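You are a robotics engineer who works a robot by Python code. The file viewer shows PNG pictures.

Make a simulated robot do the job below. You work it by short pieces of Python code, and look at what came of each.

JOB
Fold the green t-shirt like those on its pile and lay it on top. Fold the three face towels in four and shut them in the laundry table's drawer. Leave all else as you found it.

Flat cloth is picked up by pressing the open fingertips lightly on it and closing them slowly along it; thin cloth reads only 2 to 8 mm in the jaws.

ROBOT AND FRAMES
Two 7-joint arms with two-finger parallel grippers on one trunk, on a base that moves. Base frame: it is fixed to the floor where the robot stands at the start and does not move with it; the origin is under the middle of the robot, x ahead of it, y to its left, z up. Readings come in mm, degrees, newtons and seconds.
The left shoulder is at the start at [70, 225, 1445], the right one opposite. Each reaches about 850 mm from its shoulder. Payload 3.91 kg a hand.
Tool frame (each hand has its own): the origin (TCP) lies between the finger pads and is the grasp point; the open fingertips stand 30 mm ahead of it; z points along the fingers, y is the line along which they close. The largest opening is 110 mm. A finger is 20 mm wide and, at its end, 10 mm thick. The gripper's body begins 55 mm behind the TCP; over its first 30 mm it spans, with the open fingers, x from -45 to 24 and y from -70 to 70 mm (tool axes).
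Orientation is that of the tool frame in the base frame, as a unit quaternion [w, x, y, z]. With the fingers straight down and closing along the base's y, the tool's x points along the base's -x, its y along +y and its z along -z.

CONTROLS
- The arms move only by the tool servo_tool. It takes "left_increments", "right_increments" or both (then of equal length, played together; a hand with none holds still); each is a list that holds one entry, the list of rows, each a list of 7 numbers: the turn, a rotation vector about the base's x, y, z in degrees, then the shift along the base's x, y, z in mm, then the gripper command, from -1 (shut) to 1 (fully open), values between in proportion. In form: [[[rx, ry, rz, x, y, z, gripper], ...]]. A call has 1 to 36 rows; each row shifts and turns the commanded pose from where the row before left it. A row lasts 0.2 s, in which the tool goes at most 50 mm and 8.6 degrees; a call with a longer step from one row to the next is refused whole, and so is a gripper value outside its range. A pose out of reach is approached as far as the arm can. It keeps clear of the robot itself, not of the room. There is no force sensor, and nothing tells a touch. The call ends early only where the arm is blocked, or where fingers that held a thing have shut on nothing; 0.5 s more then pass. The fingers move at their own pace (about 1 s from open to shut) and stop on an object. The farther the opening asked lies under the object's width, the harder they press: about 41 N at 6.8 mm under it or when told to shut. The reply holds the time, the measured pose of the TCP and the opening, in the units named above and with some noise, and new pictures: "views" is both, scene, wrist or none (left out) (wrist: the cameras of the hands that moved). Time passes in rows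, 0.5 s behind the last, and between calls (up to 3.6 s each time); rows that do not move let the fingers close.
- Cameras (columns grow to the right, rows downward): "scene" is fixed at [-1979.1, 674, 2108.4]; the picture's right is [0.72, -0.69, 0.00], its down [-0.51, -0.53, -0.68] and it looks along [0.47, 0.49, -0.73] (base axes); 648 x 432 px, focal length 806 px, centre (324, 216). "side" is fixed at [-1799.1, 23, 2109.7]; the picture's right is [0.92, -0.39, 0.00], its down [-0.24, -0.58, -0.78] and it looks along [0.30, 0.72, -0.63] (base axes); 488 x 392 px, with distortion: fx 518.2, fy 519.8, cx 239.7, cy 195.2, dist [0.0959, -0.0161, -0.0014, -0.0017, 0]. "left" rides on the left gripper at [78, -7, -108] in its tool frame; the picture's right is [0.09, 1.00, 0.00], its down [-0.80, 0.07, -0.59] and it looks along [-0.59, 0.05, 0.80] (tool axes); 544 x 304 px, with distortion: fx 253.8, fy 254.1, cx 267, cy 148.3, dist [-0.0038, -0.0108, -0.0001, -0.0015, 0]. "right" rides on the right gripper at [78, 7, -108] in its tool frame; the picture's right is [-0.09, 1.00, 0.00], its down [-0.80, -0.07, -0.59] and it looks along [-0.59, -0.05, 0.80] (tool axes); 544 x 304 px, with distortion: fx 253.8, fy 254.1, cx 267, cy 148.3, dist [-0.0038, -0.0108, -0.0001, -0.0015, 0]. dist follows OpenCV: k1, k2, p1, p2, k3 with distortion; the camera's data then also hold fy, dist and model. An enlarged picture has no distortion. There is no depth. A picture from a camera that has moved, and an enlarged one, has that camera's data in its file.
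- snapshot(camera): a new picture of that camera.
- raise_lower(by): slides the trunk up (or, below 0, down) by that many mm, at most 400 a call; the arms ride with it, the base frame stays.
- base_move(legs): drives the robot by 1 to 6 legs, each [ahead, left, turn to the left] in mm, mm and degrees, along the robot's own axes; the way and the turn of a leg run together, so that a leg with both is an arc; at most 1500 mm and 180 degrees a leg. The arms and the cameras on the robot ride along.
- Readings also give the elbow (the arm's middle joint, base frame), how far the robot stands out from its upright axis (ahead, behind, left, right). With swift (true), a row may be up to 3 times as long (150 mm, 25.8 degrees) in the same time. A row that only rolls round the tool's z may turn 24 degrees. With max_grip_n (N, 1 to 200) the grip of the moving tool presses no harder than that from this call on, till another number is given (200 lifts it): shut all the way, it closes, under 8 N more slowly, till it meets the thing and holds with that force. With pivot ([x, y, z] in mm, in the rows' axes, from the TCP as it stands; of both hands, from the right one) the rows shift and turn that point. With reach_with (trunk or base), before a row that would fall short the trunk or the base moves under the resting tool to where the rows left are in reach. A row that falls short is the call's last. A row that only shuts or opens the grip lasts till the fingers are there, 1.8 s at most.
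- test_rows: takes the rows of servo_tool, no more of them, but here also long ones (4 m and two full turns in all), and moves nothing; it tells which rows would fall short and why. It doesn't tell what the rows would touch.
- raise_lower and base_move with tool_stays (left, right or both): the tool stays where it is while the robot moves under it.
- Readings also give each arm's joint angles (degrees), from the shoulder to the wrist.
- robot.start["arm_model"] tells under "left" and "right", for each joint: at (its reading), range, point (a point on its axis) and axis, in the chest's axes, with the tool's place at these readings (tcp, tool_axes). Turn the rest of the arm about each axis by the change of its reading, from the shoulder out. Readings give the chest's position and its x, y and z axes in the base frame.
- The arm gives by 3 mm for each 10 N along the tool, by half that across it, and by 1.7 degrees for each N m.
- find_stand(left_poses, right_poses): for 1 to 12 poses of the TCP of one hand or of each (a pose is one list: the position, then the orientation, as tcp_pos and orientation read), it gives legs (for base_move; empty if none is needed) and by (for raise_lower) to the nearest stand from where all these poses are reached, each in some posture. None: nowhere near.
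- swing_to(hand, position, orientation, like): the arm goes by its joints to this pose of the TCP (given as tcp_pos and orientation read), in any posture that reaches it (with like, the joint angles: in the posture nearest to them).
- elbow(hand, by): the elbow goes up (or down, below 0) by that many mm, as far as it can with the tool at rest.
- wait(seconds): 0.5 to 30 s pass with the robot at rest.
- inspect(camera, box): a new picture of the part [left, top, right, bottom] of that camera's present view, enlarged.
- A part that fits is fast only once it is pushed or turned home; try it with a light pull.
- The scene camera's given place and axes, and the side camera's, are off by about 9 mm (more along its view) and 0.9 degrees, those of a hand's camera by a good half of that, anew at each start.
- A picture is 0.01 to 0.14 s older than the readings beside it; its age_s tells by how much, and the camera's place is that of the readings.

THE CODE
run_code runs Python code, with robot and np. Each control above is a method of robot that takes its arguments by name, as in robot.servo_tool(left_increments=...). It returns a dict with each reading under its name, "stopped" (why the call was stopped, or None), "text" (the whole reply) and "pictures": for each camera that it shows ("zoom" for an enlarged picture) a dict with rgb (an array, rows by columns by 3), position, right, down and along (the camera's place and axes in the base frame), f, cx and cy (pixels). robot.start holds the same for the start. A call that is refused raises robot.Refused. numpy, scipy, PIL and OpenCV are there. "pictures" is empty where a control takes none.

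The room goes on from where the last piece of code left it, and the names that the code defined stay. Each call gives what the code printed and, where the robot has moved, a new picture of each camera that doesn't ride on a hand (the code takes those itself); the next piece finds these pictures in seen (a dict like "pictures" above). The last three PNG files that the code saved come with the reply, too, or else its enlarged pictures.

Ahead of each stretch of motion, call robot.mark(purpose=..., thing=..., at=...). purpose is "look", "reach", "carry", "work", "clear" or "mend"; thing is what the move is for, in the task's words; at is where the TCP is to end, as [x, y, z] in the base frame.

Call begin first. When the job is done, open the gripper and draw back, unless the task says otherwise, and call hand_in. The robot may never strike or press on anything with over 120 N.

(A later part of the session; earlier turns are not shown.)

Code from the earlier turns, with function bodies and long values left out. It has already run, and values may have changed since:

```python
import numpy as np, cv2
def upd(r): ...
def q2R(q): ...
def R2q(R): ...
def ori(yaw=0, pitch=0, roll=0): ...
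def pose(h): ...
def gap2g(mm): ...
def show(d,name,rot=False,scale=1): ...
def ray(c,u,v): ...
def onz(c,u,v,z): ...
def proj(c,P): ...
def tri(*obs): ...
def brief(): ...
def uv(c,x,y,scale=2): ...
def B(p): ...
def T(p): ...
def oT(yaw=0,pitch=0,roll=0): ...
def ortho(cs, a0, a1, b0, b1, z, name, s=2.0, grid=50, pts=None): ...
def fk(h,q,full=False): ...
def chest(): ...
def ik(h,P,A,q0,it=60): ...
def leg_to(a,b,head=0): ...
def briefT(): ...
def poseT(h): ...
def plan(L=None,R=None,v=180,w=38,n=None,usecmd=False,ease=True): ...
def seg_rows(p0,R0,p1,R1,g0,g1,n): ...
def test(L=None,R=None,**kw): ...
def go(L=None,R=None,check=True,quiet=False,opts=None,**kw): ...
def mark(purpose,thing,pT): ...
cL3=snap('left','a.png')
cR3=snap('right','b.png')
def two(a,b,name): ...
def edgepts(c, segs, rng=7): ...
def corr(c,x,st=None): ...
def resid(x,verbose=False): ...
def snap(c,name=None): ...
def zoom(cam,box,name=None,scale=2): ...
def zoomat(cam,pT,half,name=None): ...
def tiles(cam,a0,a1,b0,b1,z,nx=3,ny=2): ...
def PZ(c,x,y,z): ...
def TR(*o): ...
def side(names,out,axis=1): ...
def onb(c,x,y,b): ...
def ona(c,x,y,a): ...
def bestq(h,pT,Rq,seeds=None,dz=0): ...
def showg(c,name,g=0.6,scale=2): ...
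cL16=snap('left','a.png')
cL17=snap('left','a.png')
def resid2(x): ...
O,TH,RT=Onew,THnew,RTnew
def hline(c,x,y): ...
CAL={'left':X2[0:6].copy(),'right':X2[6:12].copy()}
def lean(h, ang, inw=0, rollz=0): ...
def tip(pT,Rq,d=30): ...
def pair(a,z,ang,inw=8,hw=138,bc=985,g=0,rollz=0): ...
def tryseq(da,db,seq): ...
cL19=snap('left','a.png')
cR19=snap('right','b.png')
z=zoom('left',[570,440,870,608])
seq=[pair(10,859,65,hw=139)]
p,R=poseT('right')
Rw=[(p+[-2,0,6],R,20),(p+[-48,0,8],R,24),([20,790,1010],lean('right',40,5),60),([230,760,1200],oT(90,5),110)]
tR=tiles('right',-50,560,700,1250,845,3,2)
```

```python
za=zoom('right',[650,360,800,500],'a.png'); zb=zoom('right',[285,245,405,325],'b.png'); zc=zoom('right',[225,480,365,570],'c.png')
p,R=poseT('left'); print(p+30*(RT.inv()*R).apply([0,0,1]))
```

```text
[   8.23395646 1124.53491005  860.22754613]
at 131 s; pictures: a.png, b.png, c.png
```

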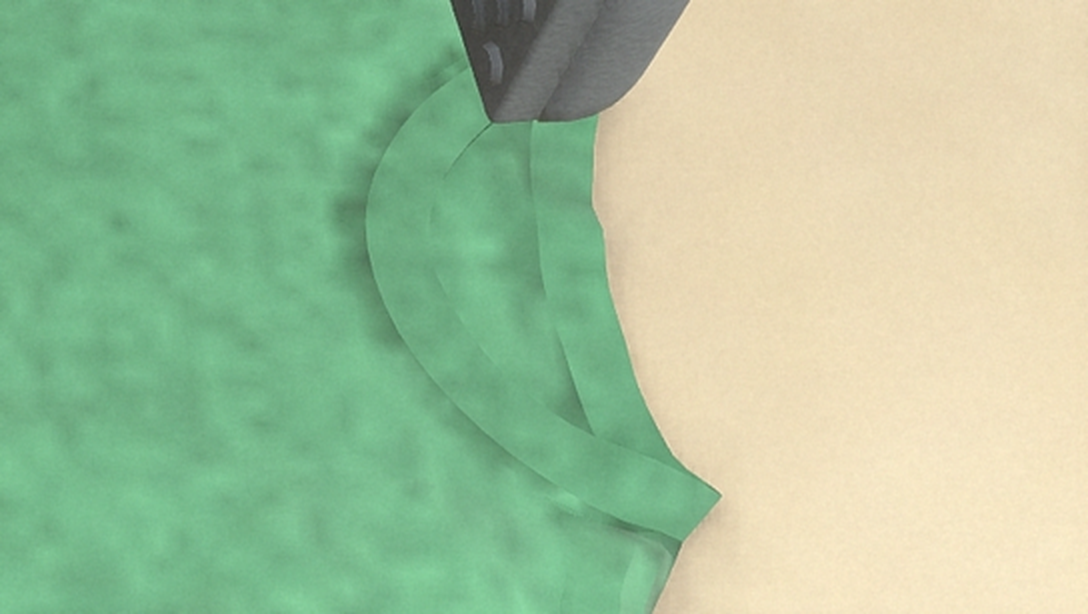

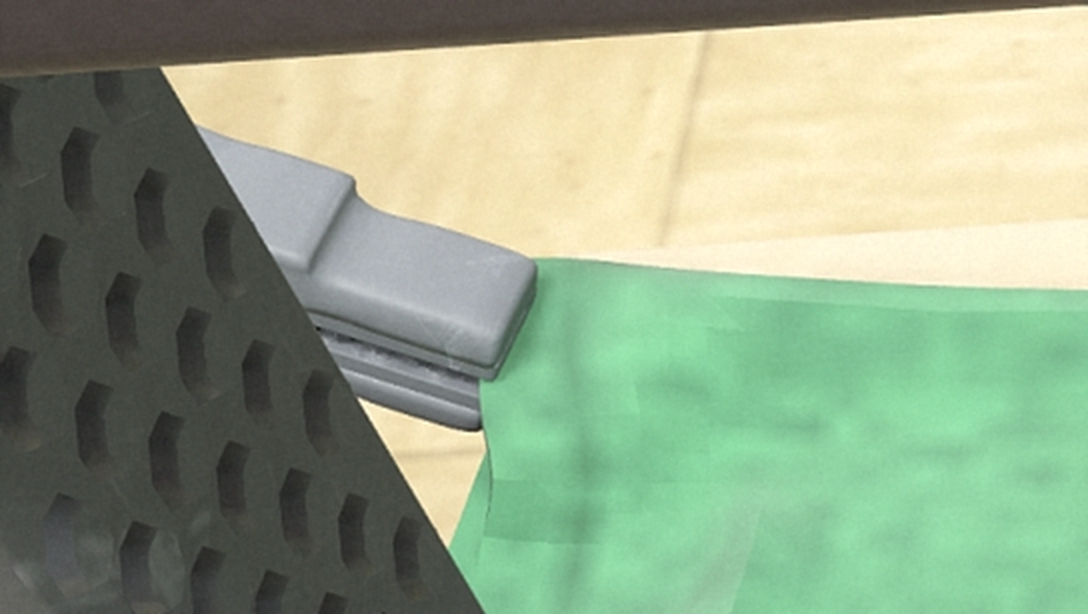

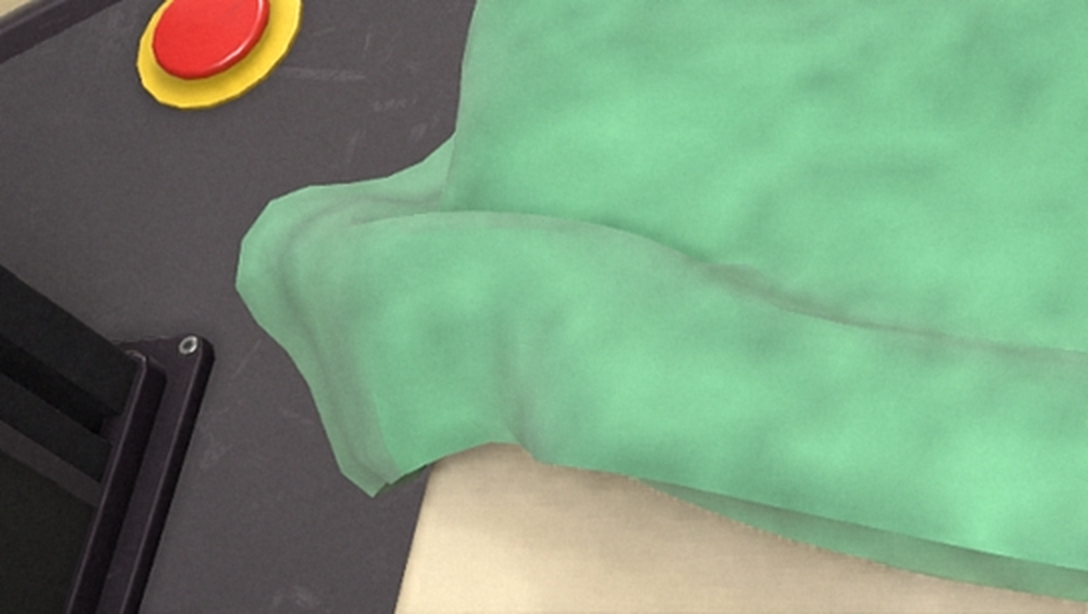

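```python
zc0=zc
print(PZ(zc0,372,495,850),PZ(zc0,240,275,855),PZ(zc0,432,465,840),PZ(zc0,397,612,840),PZ(zc0,500,443,845))
o=lean('right',62,4)
Rw=[([60,770,1030],lean('right',35,5),70),(tip([-55,830,880],o),o,40)]
print(test(None,Rw))
mark('mend','green t-shirt',tip([15,835,855],o))
go(None,Rw)
cR21=snap('right','a.png'); z21=zoomat('right',[0,835,850],45,'b.png')
```

```text
[-8.000e-01  8.229e+02  8.500e+02] [-22.8 850.3 855. ] [8.000e-01 8.292e+02 8.400e+02] [  1.1 811.7 840. ] [ 11.2 829.4 845. ]
(13, 'every row is in reach')
left [ -18.4 1128.9  872.6] z [ 0.9  -0.14 -0.42] y [0.42 0.   0.91] gap 2.5 J [2.8, 35.5, -98.5, 79.9, 72.2, -14.3, -38.6] elb [-227. 1362. 1189.]
right [-81.  829.6 893.9] z [ 0.88  0.07 -0.47] y [-0.47  0.   -0.88] gap 39.8 J [0.5, 35.9, -105.9, 86.7, 83.5, -19.8, -45.8] elb [-243.  594. 1191.]
t 135.2 base [-309.  981.] -0.1 chest z 1444.6 stopped None
at 135 s; pictures: scene, side, a.png, b.png
```

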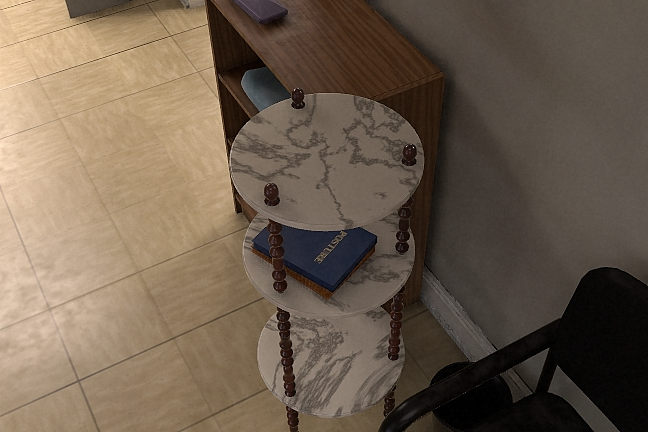

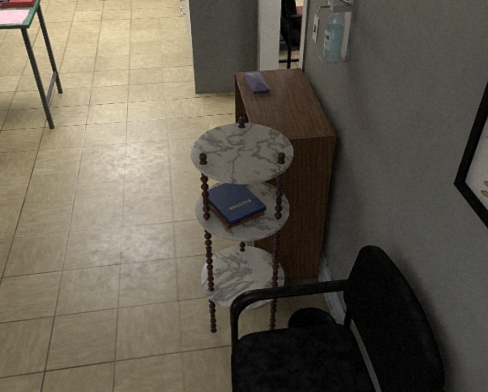

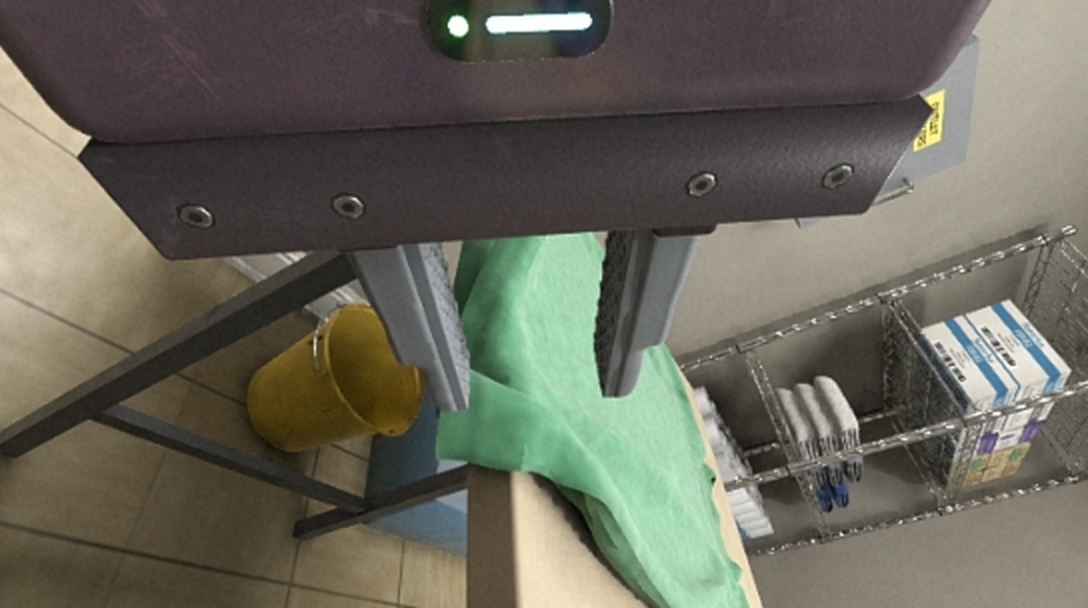

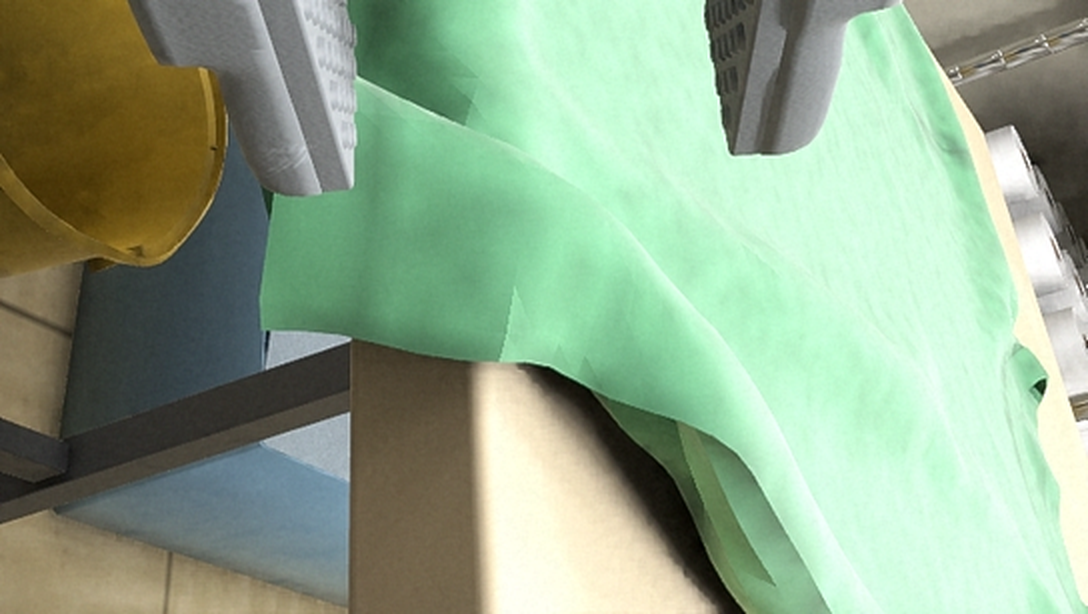

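```python
print(TR((z21,260,330),(zc0,372,495)),TR((z21,272,195),(zc0,300,350)),TR((z21,520,362),(zc0,520,448)))
print(ona(z21,472,450,0),ona(z21,352,450,0))
p,d=ray(*uv(z21,476,480)); print(PZ(z21,476,480,840))
z21b=zoom('right',[400,225,560,480]); showg(z21b,'a.png',0.8)
```

```text
(array([-19.7, 835.6, 812.7]), [0.2, 0.2]) (array([-29.5, 851.5, 821.9]), [0.9, 0.9]) (array([ 10.5, 832. , 838.6]), [1.2, 1.2])
[  0.  817.6 836. ] [ -0.  822.9 815.2]
[ -6.  810.9 840. ]
at 135 s; pictures: a.png
```

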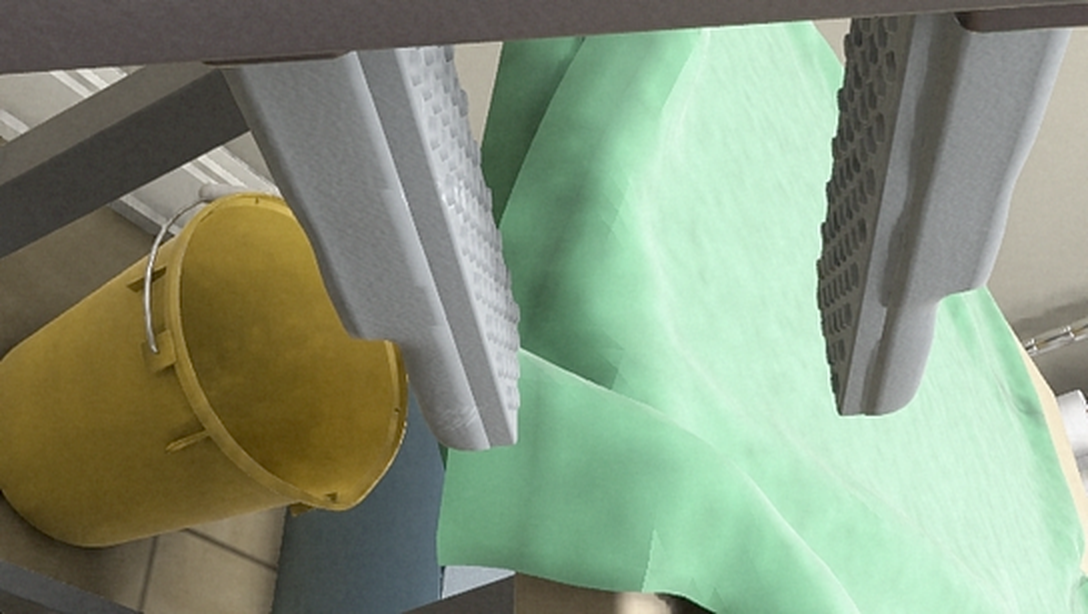

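```python
for an in (72,66,60):
    o=lean('right',an,2); s_,c_=np.sin(np.radians(an)),np.cos(np.radians(an)); g=56
    c0=np.array([-11+c_*g/2,842,803+s_*g/2])
    Rw=[(tip(c0+[-35,0,0],o),o,g),(tip(c0,o),o,g),(tip([-5,842,849],o),o,0),(None,None,0)]
    print(an,c0.round(),test(None,Rw))
```

```text
72 [ -2. 842. 830.] (5, 'every row is in reach')
66 [  0. 842. 829.] (5, 'every row is in reach')
60 [  3. 842. 827.] (5, 'every row is in reach')
at 135 s; pictures: scene, side
```

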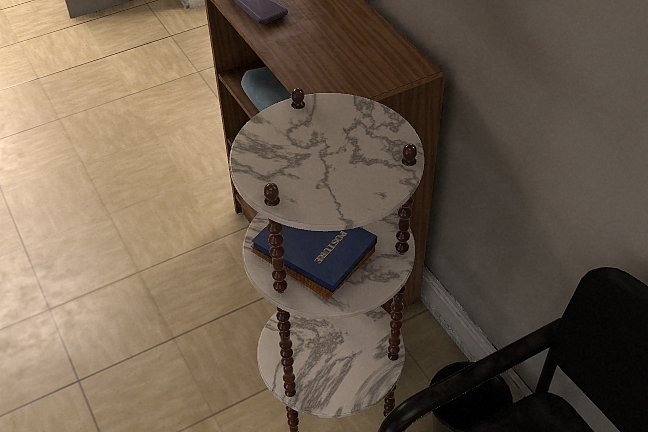

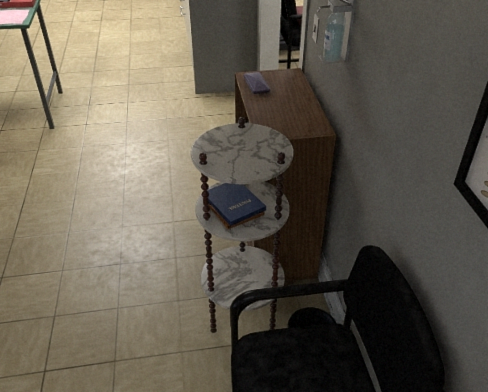

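```python
z=zoom('left',[470,310,630,440]); showg(z,'a.png',0.5)
c=snap('left'); p,R=pose('left')
for zz in (0,10,20,30):
    q=proj(z,p+R.apply([10,0,zz])); print(zz,(1087-2*q[0]).round(),(613-2*q[1]).round())
```

```text
0 498.0 200.0
10 501.0 292.0
20 504.0 375.0
30 507.0 449.0
at 135 s; pictures: a.png
```

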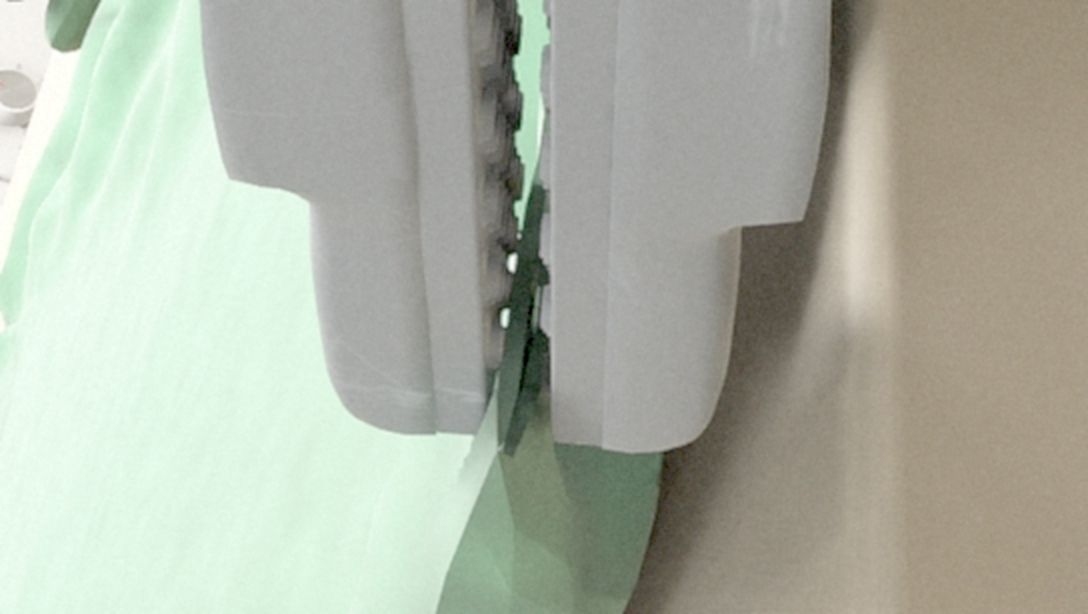

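```python
def low(pT,Rq,g):
    # TCP for the lower finger's pad tip at pT with opening g
    Rt=RT.inv()*Rq; y=Rt.apply([0,1,0]); y=y if y[2]>0 else -y
    return np.array(pT,float)+y*g/2-30*Rt.apply([0,0,1])
o=lean('right',72,2)
Rw=[(low([-42,843,799],o,62),o,62),(low([1,843,799],o,62),o,62),(low([-7,843,811],o,62),o,62),(low([-7,843,842],o,62),o,62),(low([-6,843,846],o,3),o,0),(None,None,0)]
print(test(None,Rw))
go(None,Rw,n=[4,3,2,3,6,2])
c=snap('right','a.png'); z=zoom('right',[450,310,610,440]); showg(z,'b.png',0.6)
```

```text
(8, 'every row is in reach')
left [ -18.3 1129.1  872.5] z [ 0.9  -0.14 -0.42] y [0.42 0.   0.91] gap 2.5 J [2.8, 35.5, -98.5, 79.9, 72.2, -14.3, -38.6] elb [-227. 1362. 1189.]
right [-34.6 841.9 857.3] z [ 0.95  0.04 -0.31] y [-0.31  0.   -0.95] gap 3.0 J [-15.9, 21.7, -70.4, 67.8, 68.8, 7.2, -47.5] elb [-311.  662. 1168.]
t 139.4 base [-309.  981.] -0.1 chest z 1444.5 stopped None
at 139 s; pictures: scene, side, a.png, b.png
```

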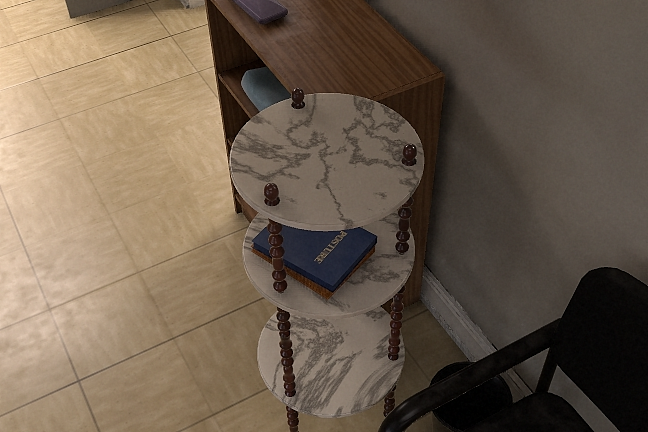

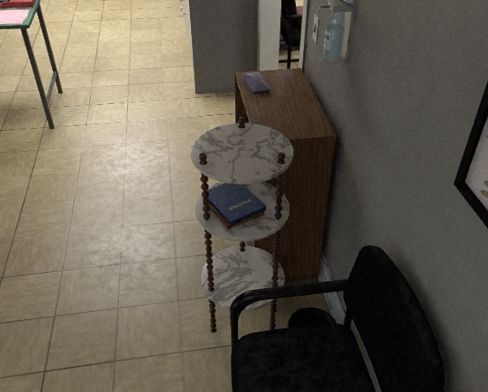

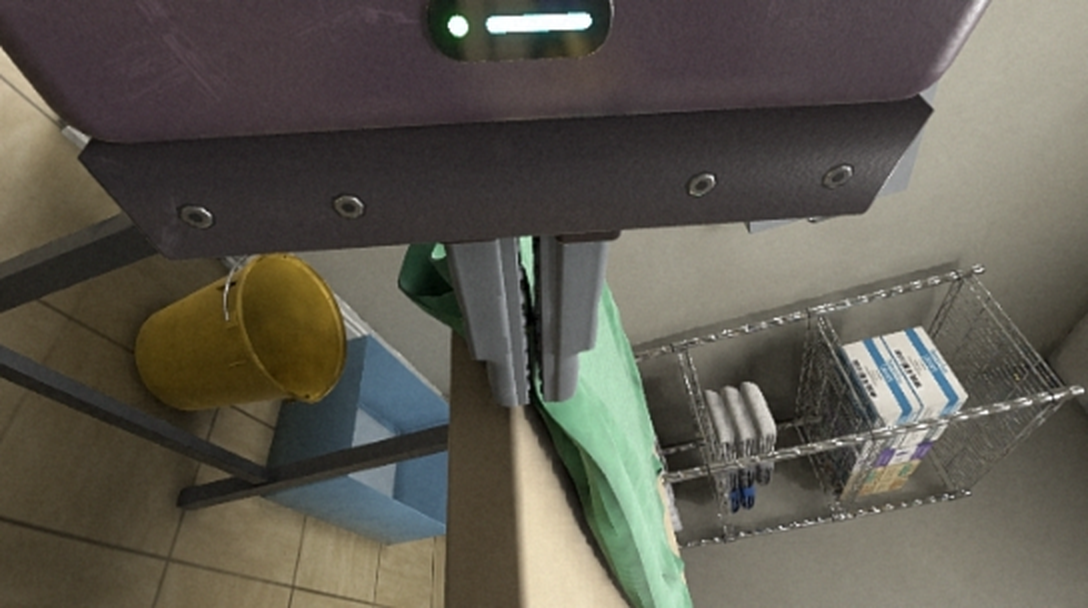

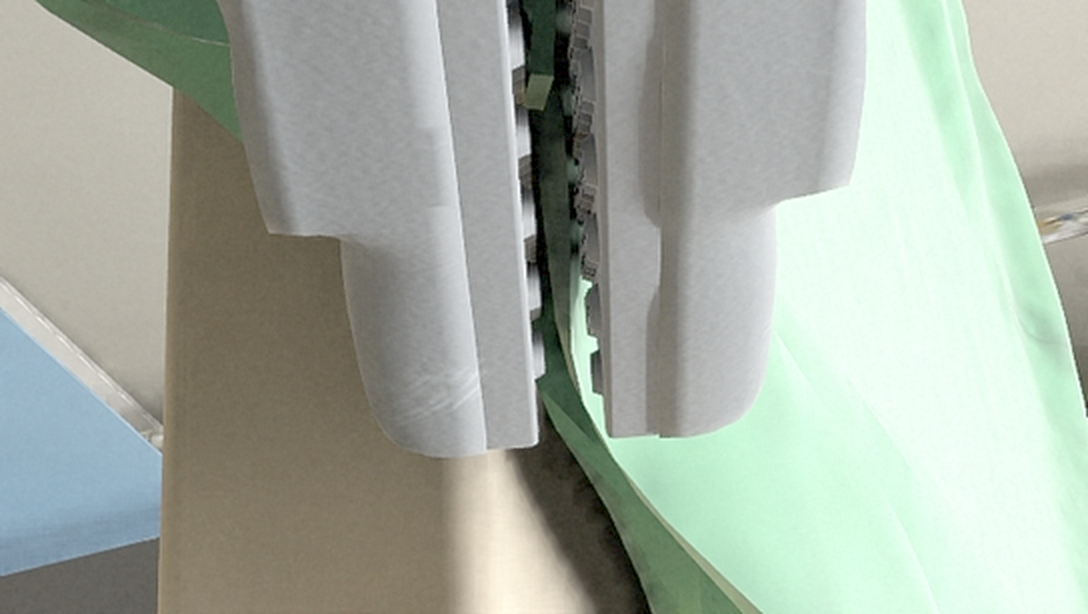

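```python
ol=lean('left',72,2)
mark('mend','green t-shirt',low([-6,1126,846],ol,3))
Lw=[(low([-31,1126,850],ol,3),ol,0),(low([-33,1126,846],ol,3),ol,30),(low([-48,1126,803],ol,62),ol,62)]
go(Lw,n=[4,3,4])
c=snap('left','a.png'); zq=zoomat('left',[-10,1130,835],45,'b.png')
```

```text
left [ -66.9 1126.5  842. ] z [ 0.95 -0.03 -0.31] y [ 0.31 -0.    0.95] gap 62.0 J [-16.3, 19.8, -74.5, 60.0, 74.0, 7.9, -41.6] elb [-313. 1288. 1167.]
right [-34.9 841.8 857.4] z [ 0.95  0.04 -0.31] y [-0.31  0.   -0.95] gap 3.0 J [-15.9, 21.6, -70.4, 67.6, 68.7, 7.3, -47.4] elb [-311.  662. 1169.]
t 142.4 base [-309.  981.] -0.1 chest z 1445.2 stopped None
at 142 s; pictures: scene, side, a.png, b.png
```

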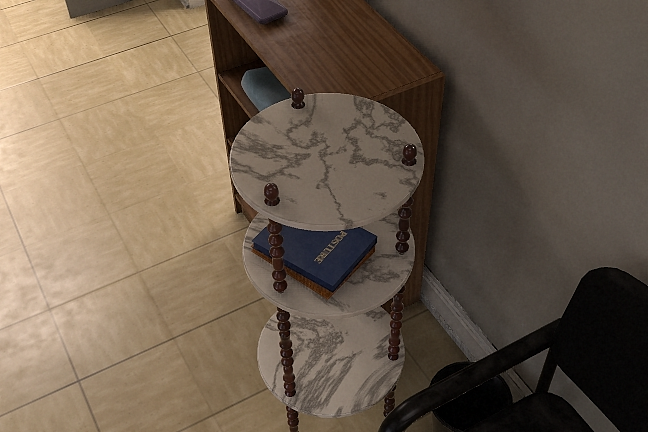

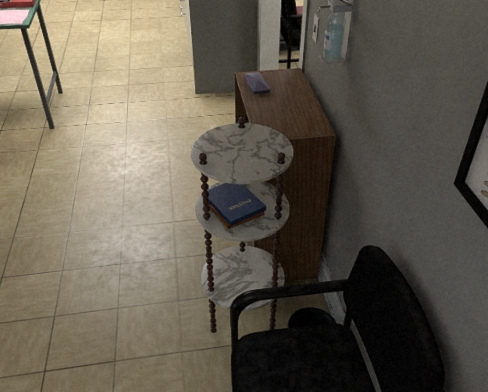

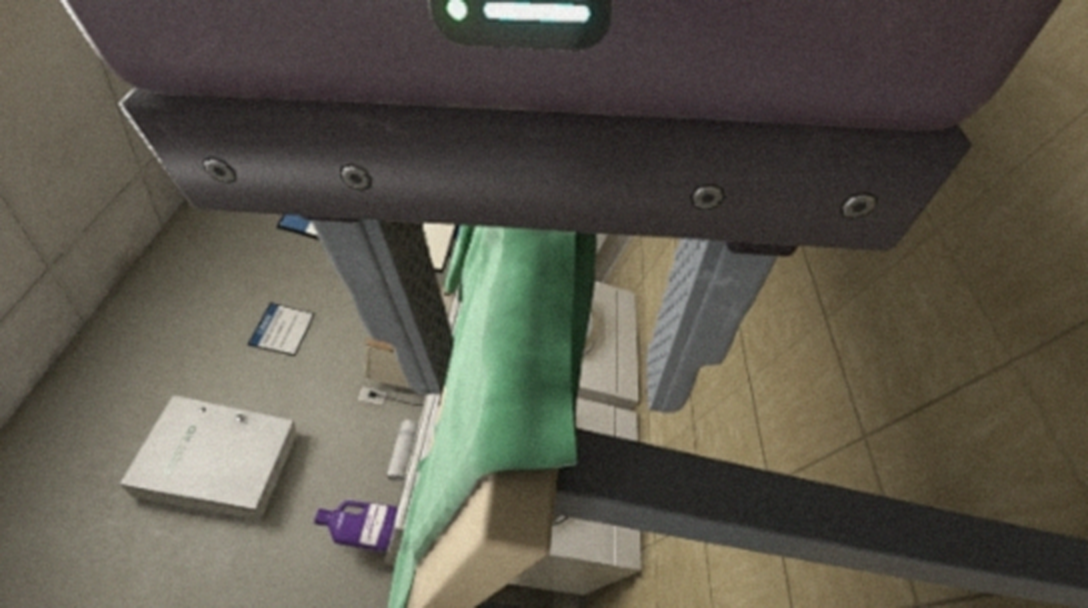

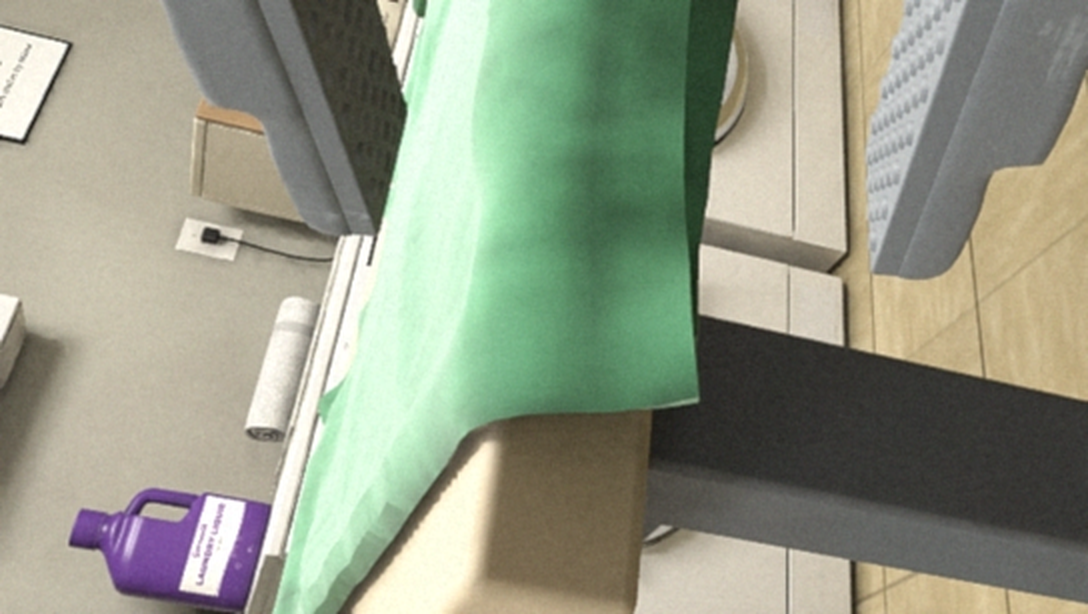

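```python
print(ona(zq,698,400,-15),ona(zq,698,400,-22),ona(zq,490,422,0))
Lw=[(low([1,1127,798],ol,62),ol,62),(low([-7,1127,809],ol,62),ol,62),(low([-7,1127,842],ol,62),ol,62),(low([-6,1127,846],ol,3),ol,0),(None,None,0)]
go(Lw,n=[3,2,3,6,2])
c=snap('left','a.png'); z=zoom('left',[470,270,630,440]); showg(z,'b.png',0.5)
```

```text
[ -15.  1141.6  812.5] [ -22.  1144.6  814.9] [   0.  1144.9  839. ]
left [ -33.3 1128.5  856.8] z [ 0.95 -0.03 -0.31] y [ 0.31 -0.    0.95] gap 3.5 J [-16.2, 22.9, -69.7, 68.1, 68.6, 7.4, -46.6] elb [-309. 1305. 1171.]
right [-34.6 841.8 857.1] z [ 0.95  0.04 -0.31] y [-0.31  0.   -0.95] gap 3.0 J [-15.9, 21.6, -70.4, 67.7, 68.7, 7.2, -47.4] elb [-311.  662. 1168.]
t 145.7 base [-309.  981.] -0.1 chest z 1444.9 stopped None
at 146 s; pictures: scene, side, a.png, b.png
```

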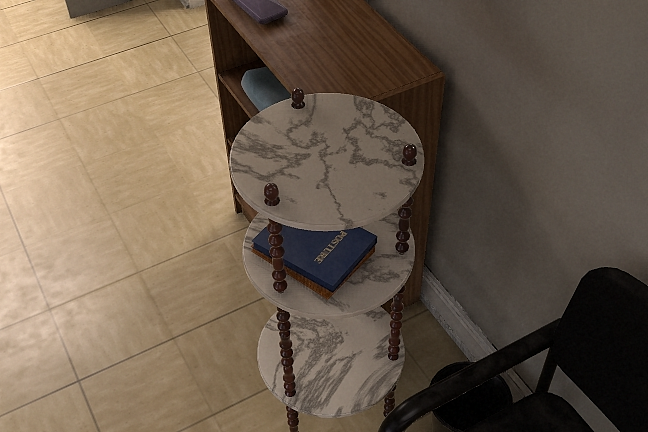

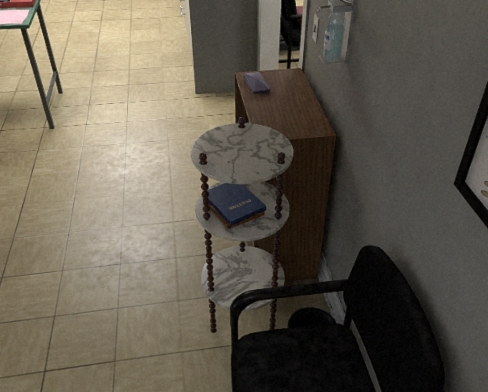

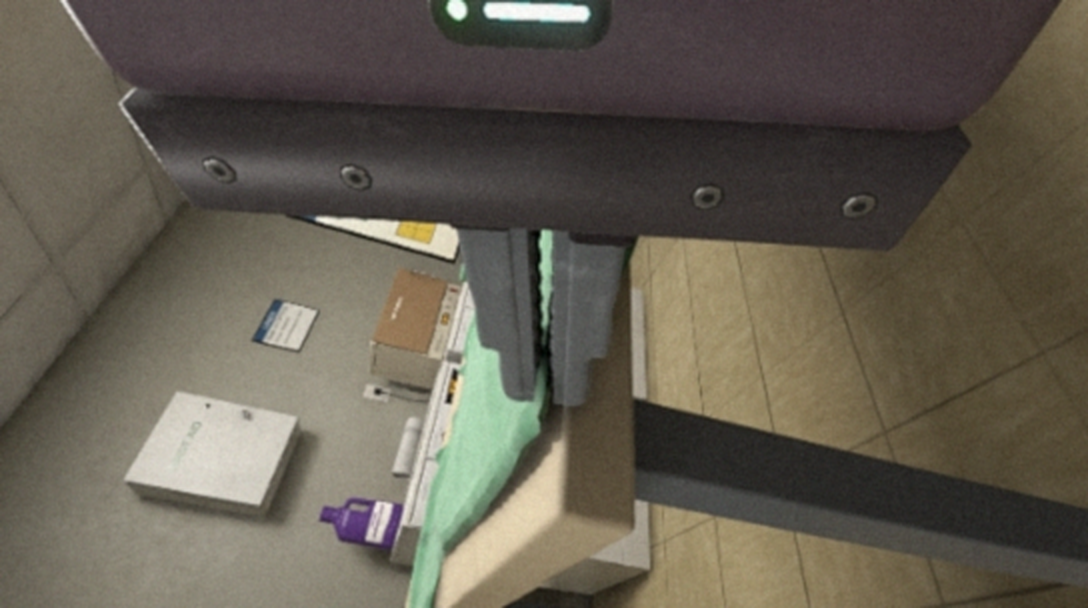

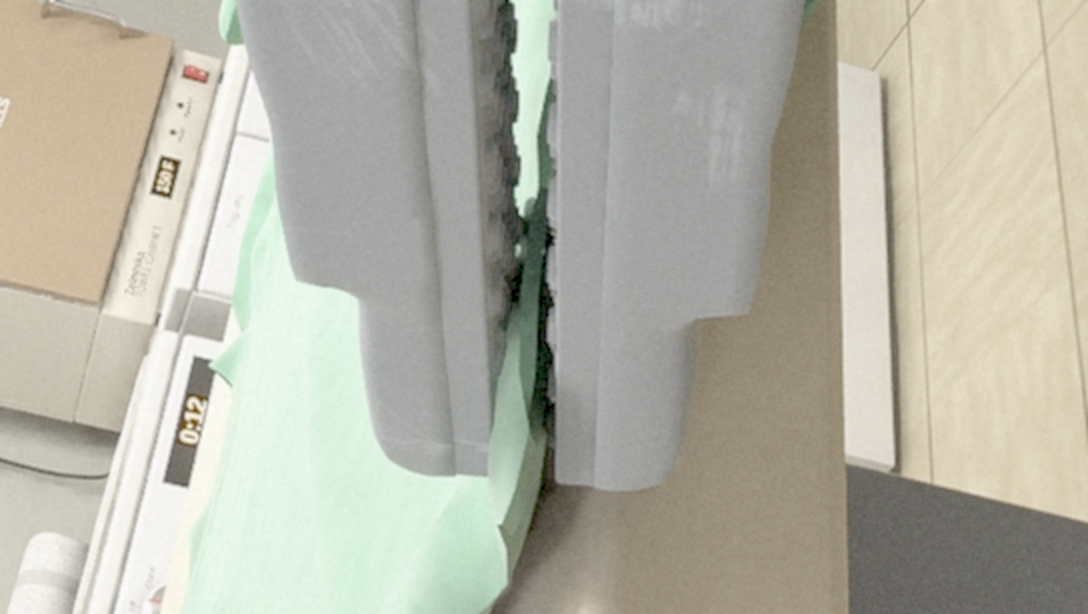

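```python
def pair(a,z,ang,inw=8,hw=138,bc=985,g=0,dzl=0):
    ol,or_=lean('left',ang,inw),lean('right',ang,inw)
    return (tip([a,bc+hw,z+dzl],ol),ol,g),(tip([a,bc-hw,z],or_),or_,g)
def gop(seq,**kw): return go([s[0] for s in seq],[s[1] for s in seq],**kw)
def testp(seq,**kw): return test([s[0] for s in seq],[s[1] for s in seq],**kw)
for a1,an,inw in ((110,20,15),(130,20,15),(150,25,15),(170,25,12)):
    seq=[pair(90,1050,45,6,148),pair(a1,1310,an,inw,148,dzl=8)]
    print(a1,testp(seq))
```

```text
110 (15, 'every row is in reach')
130 (15, 'every row is in reach')
150 (15, 'every row is in reach')
170 (15, 'every row is in reach')
at 146 s; pictures: scene, side
```

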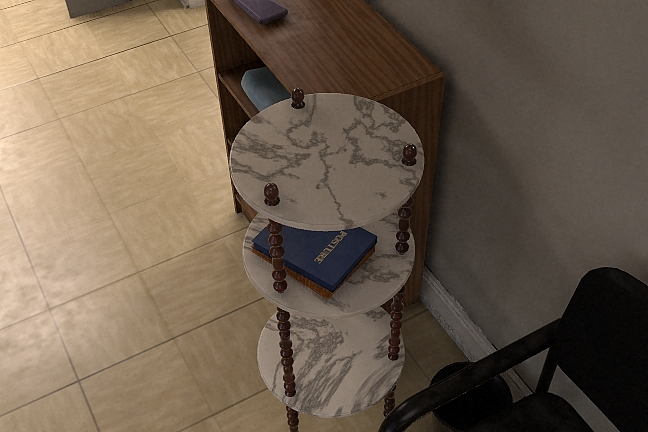

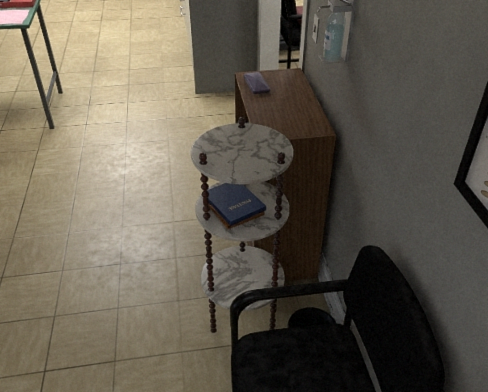

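```python
for inw in (4,8,12,15):
    seq=[pair(90,1050,45,3,150),pair(110,1305,22,inw,153-inw*0.45,dzl=9)]
    t=testp(seq)[1]; print(inw,t[:80])
    if 'every row' in t: break
mark('carry','green t-shirt',seq[1][0][0])
gop(seq,v=170)
cL22=snap('left','a.png'); cR22=snap('right','b.png')
```

```text
4 left hand would fall short: row 13, 14, 15 (row 13: joint 4, 6 at its end (1 is 
8 left hand would fall short: row 13, 14, 15 (row 13: joint 4, 6 at its end (1 is 
12 right hand would fall short: row 13, 14, 15 (row 13: joint 4, 6 at its end (1 is
15 right hand would fall short: row 13, 14, 15 (row 13: joint 4, 6 at its end (1 is
NOT RUN 15 right hand would fall short: row 13, 14, 15 (row 13: joint 4, 6 at its end (1 is at the shoulder); short by 12.0 mm and 1.0 degrees; another posture of the arm reaches the last pose; with reach_with the robot looks for a place from which the rows are in reach)
Traceback (most recent call last):
  File "code72", line 7, in <module>
    gop(seq,v=170)
    ~~~^^^^^^^^^^^
  File "code71", line 5, in gop
    def gop(seq,**kw): return go([s[0] for s in seq],[s[1] for s in seq],**kw)
                              ~~^^^^^^^^^^^^^^^^^^^^^^^^^^^^^^^^^^^^^^^^^^^^^^
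RuntimeError: out of reach
at 146 s; pictures: scene, side
```

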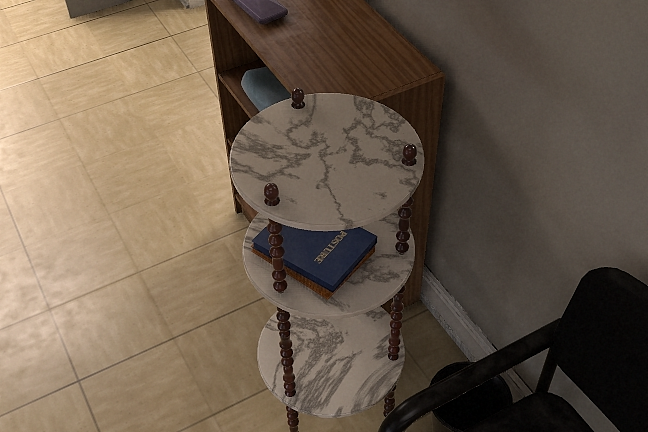

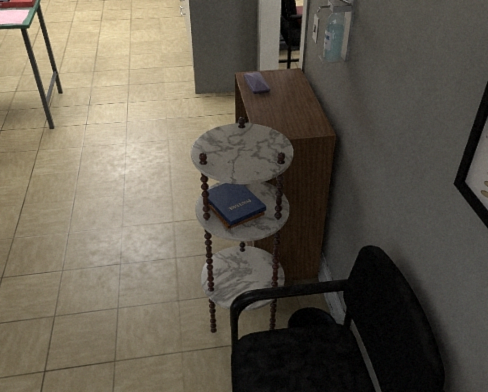

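```python
import itertools
ok=[]
for mi,inw,an,a1 in itertools.product((6,10),(6,10),(22,32),(110,140)):
    seq=[pair(90,1050,45,mi,148),pair(a1,1305,an,inw,153-inw*0.45,dzl=9)]
    t=testp(seq)[1]
    print(mi,inw,an,a1,t[:70])
```

```text
6 6 22 110 right hand would fall short: row 13, 14, 15 (row 13: joint 4, 6 at its
6 6 22 140 right hand would fall short: row 13, 14, 15 (row 13: joint 6 at its en
6 6 32 110 left hand would fall short: row 11, 12, 13, 14, 15 (row 11: the arm wo
6 6 32 140 right hand would fall short: row 14, 15 (row 14: joint 4, 6 at its end
6 10 22 110 every row is in reach
6 10 22 140 every row is in reach
6 10 32 110 left hand would fall short: row 11, 12, 13, 14, 15 (row 11: the arm wo
6 10 32 140 every row is in reach
10 6 22 110 every row is in reach
10 6 22 140 every row is in reach
10 6 32 110 left hand would fall short: row 11, 12, 13, 14, 15 (row 11: joint 4, 5
10 6 32 140 every row is in reach
10 10 22 110 every row is in reach
10 10 22 140 every row is in reach
10 10 32 110 left hand would fall short: row 11, 12, 13, 14, 15 (row 11: joint 4, 5
10 10 32 140 every row is in reach
at 146 s; pictures: scene, side
```

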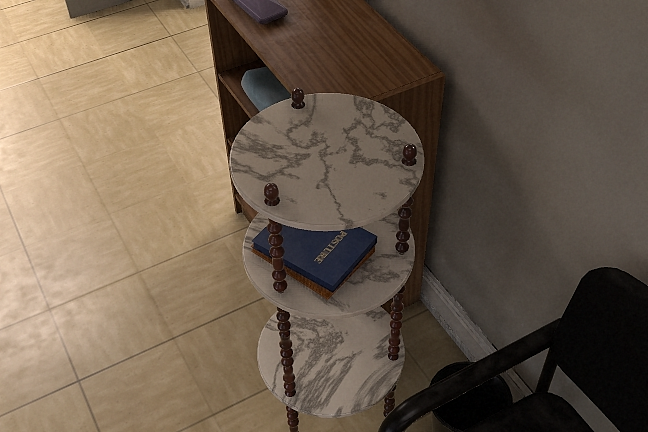

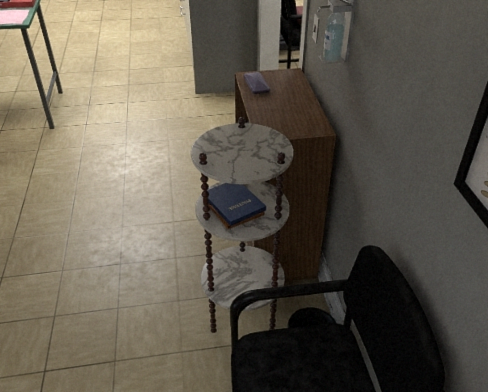

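```python
seq=[pair(90,1050,45,10,146),pair(125,1305,22,10,149,dzl=9)]
mark('carry','green t-shirt',seq[1][0][0])
gop(seq,v=180)
cL22=snap('left','a.png'); cR22=snap('right','b.png')
```

```text
left [ 114.2 1139.5 1340.8] z [ 0.37 -0.18 -0.91] y [0.93 0.   0.37] gap 3.5 J [116.6, 58.8, -86.8, 132.2, -83.8, 9.1, 75.0] elb [ -83. 1450. 1523.]
right [ 114.5  830.9 1331.6] z [ 0.37  0.17 -0.91] y [-0.93 -0.   -0.38] gap 3.0 J [113.8, 56.0, -85.7, 132.0, -83.9, 6.6, 76.4] elb [ -72.  516. 1520.]
t 150.7 base [-309.  981.] -0.1 chest z 1444.4 stopped None
at 151 s; pictures: scene, side, a.png, b.png
```

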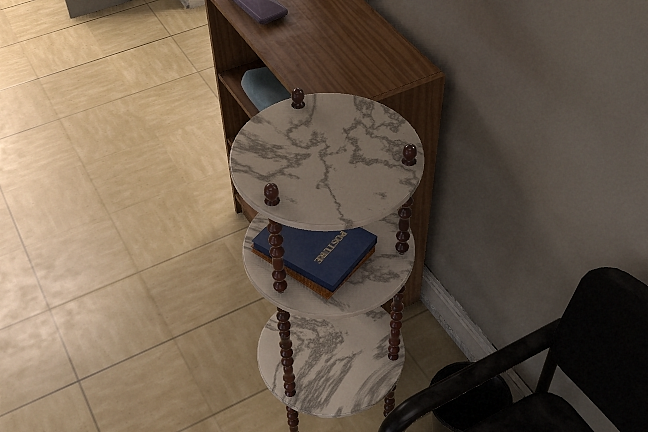

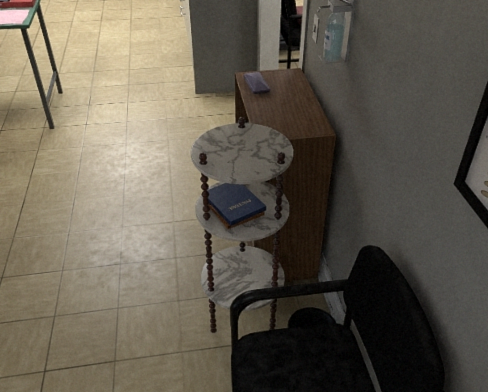

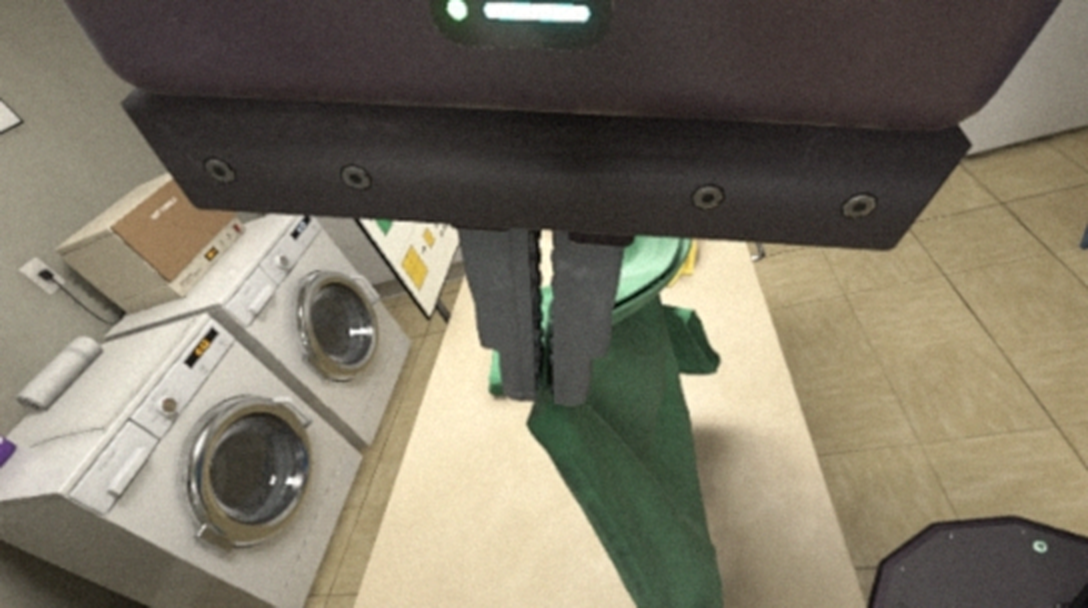

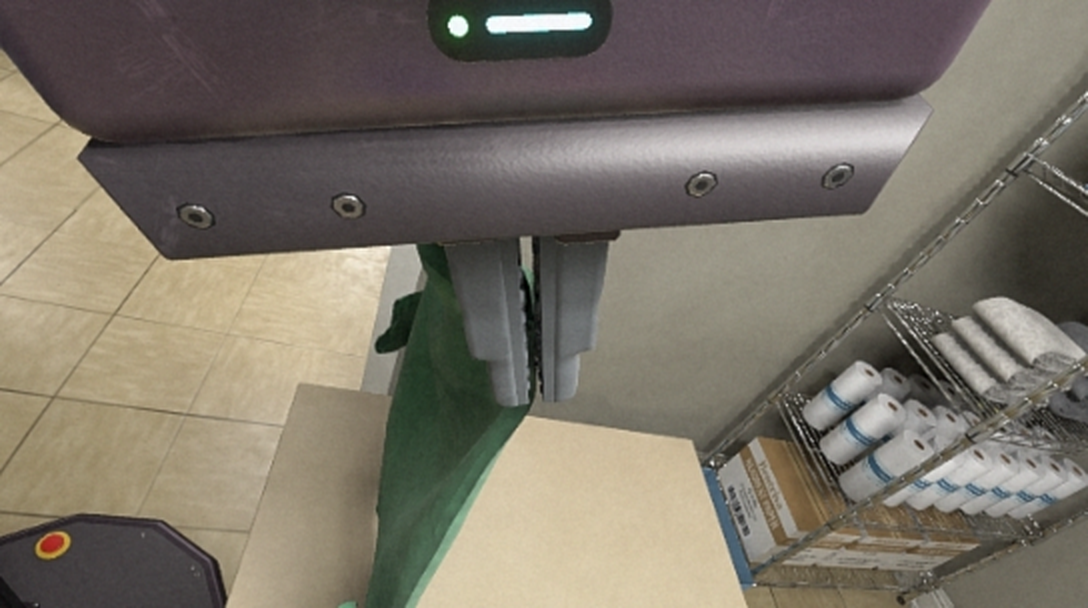

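```python
for c,x,y in [(corr(cL3,CAL['left']),985,245),(corr(cL3,CAL['left']),1080,410),(corr(cR3,CAL['right']),50,362),(corr(cR3,CAL['right']),112,315),(cL17,1060,342),(cL16,1080,428)]: print(PZ(c,x,y,0))
print('base front',PZ(cR22,228,590,250),PZ(cR22,215,560,250),PZ(cR22,165,520,250),PZ(cR22,75,514,250))
```

```text
[-1109.4  -148.2     0. ]
[-1125.3   453.9     0. ]
[-1105.8  1472.2     0. ]
[-996.5 1627.     0. ]
[-1039.9  -167.9     0. ]
[-1050.5  -176.2     0. ]
base front [ -79.6 1108.6  250. ] [-118.5 1160.7  250. ] [-229.  1229.6  250. ] [-377.3 1226.7  250. ]
at 151 s; pictures: none, as the robot has not moved
```

```python
mark('carry','green t-shirt',[-40,935,1140])
upd(robot.base_move(legs=[leg_to(-474,932)])); briefT()
seq=[pair(-35,1110,10,5,158,bc=938,dzl=9)]
print(testp(seq))
gop(seq,v=150)
cL23=snap('left','a.png'); cR23=snap('right','b.png')
```

```text
left [ -57.3 1092.8 1342.3] z [ 0.37 -0.17 -0.91] y [0.93 0.01 0.38] gap 3.5 J [116.7, 58.8, -86.7, 132.3, -83.9, 9.1, 75.1] elb [-253. 1403. 1523.]
right [ -54.7  784.5 1333.3] z [ 0.37  0.17 -0.91] y [-0.92 -0.01 -0.38] gap 3.0 J [113.9, 56.0, -85.5, 132.1, -83.9, 6.7, 76.5] elb [-236.  470. 1521.]
t 153.7 base [-476.  934.] 0.4 chest z 1444.5 stopped None
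(6, 'every row is in reach')
left [ -36.5 1098.5 1147.8] z [ 0.17 -0.08 -0.98] y [0.98 0.   0.17] gap 3.5 J [103.3, 49.2, -113.1, 119.7, -66.2, -6.5, 68.0] elb [-201. 1373. 1486.]
right [ -37.6  777.4 1139.1] z [ 0.17  0.09 -0.98] y [-0.98 -0.   -0.17] gap 3.0 J [103.9, 46.7, -115.6, 119.5, -63.8, -7.3, 69.8] elb [-189.  501. 1489.]
t 156.7 base [-476.  934.] 0.4 chest z 1445.0 stopped None
at 158 s; pictures: scene, side, a.png, b.png
```

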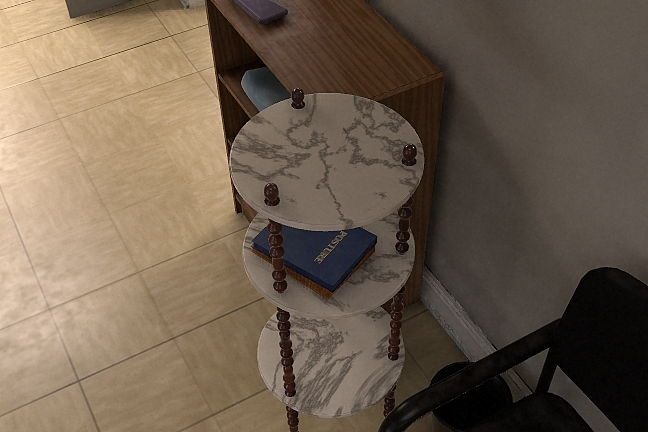

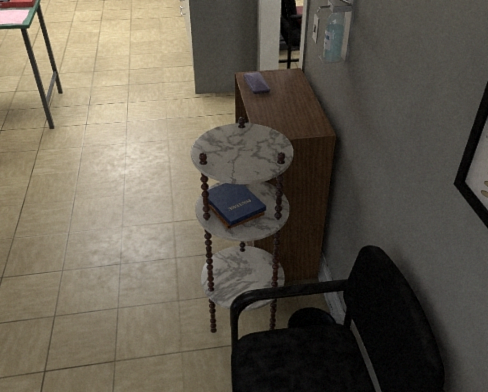

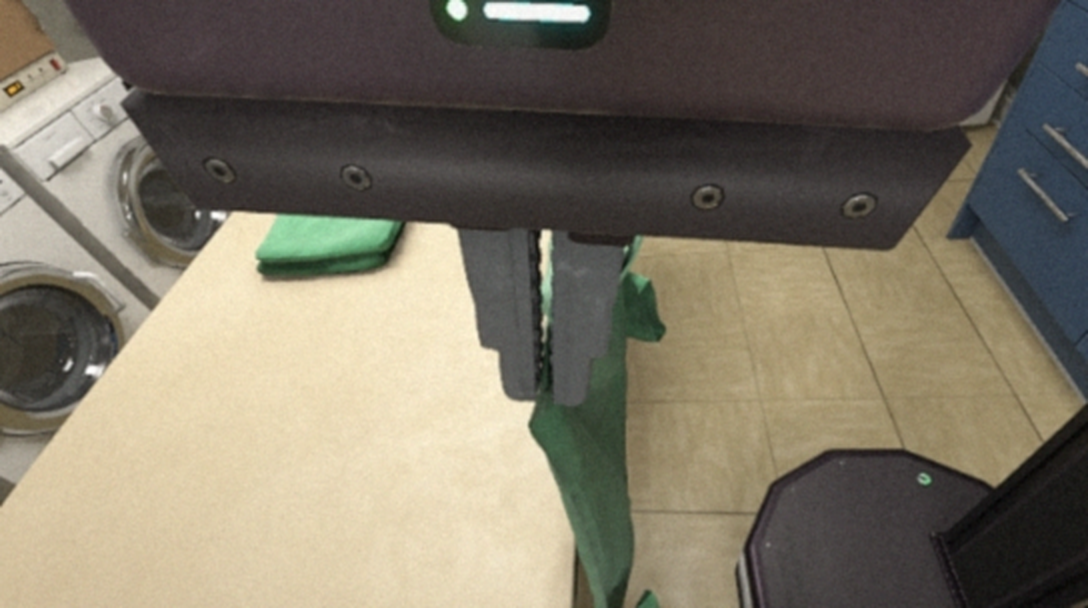

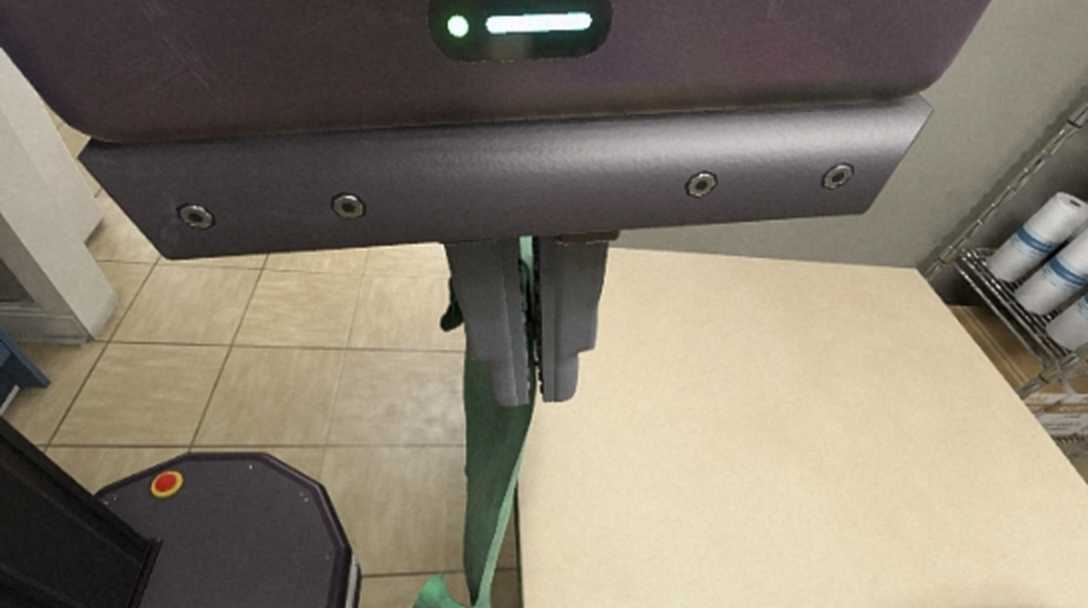

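```python
zp=zoom('left',[235,205,435,300],'a.png')
print('pile',PZ(cL23,260,274,842),PZ(cL23,385,268,842),PZ(cL23,258,256,868),PZ(cL23,385,250,868))
print('edges',PZ(cL23,575,580,840),PZ(cR23,522,580,840),PZ(cR23,620,248,840),PZ(cR23,916,268,840),PZ(cL23,100,385,840))
```

```text
pile [452.5 727.3 842. ] [264.4 732.6 842. ] [441.8 720.5 868. ] [254.4 728.  868. ]
edges [  -3.1 1086.9  840. ] [-1.000e-01  7.875e+02  8.400e+02] [ 145.7 1163.9  840. ] [ 594.8 1168.2  840. ] [583.  903.5 840. ]
at 158 s; pictures: a.png
```

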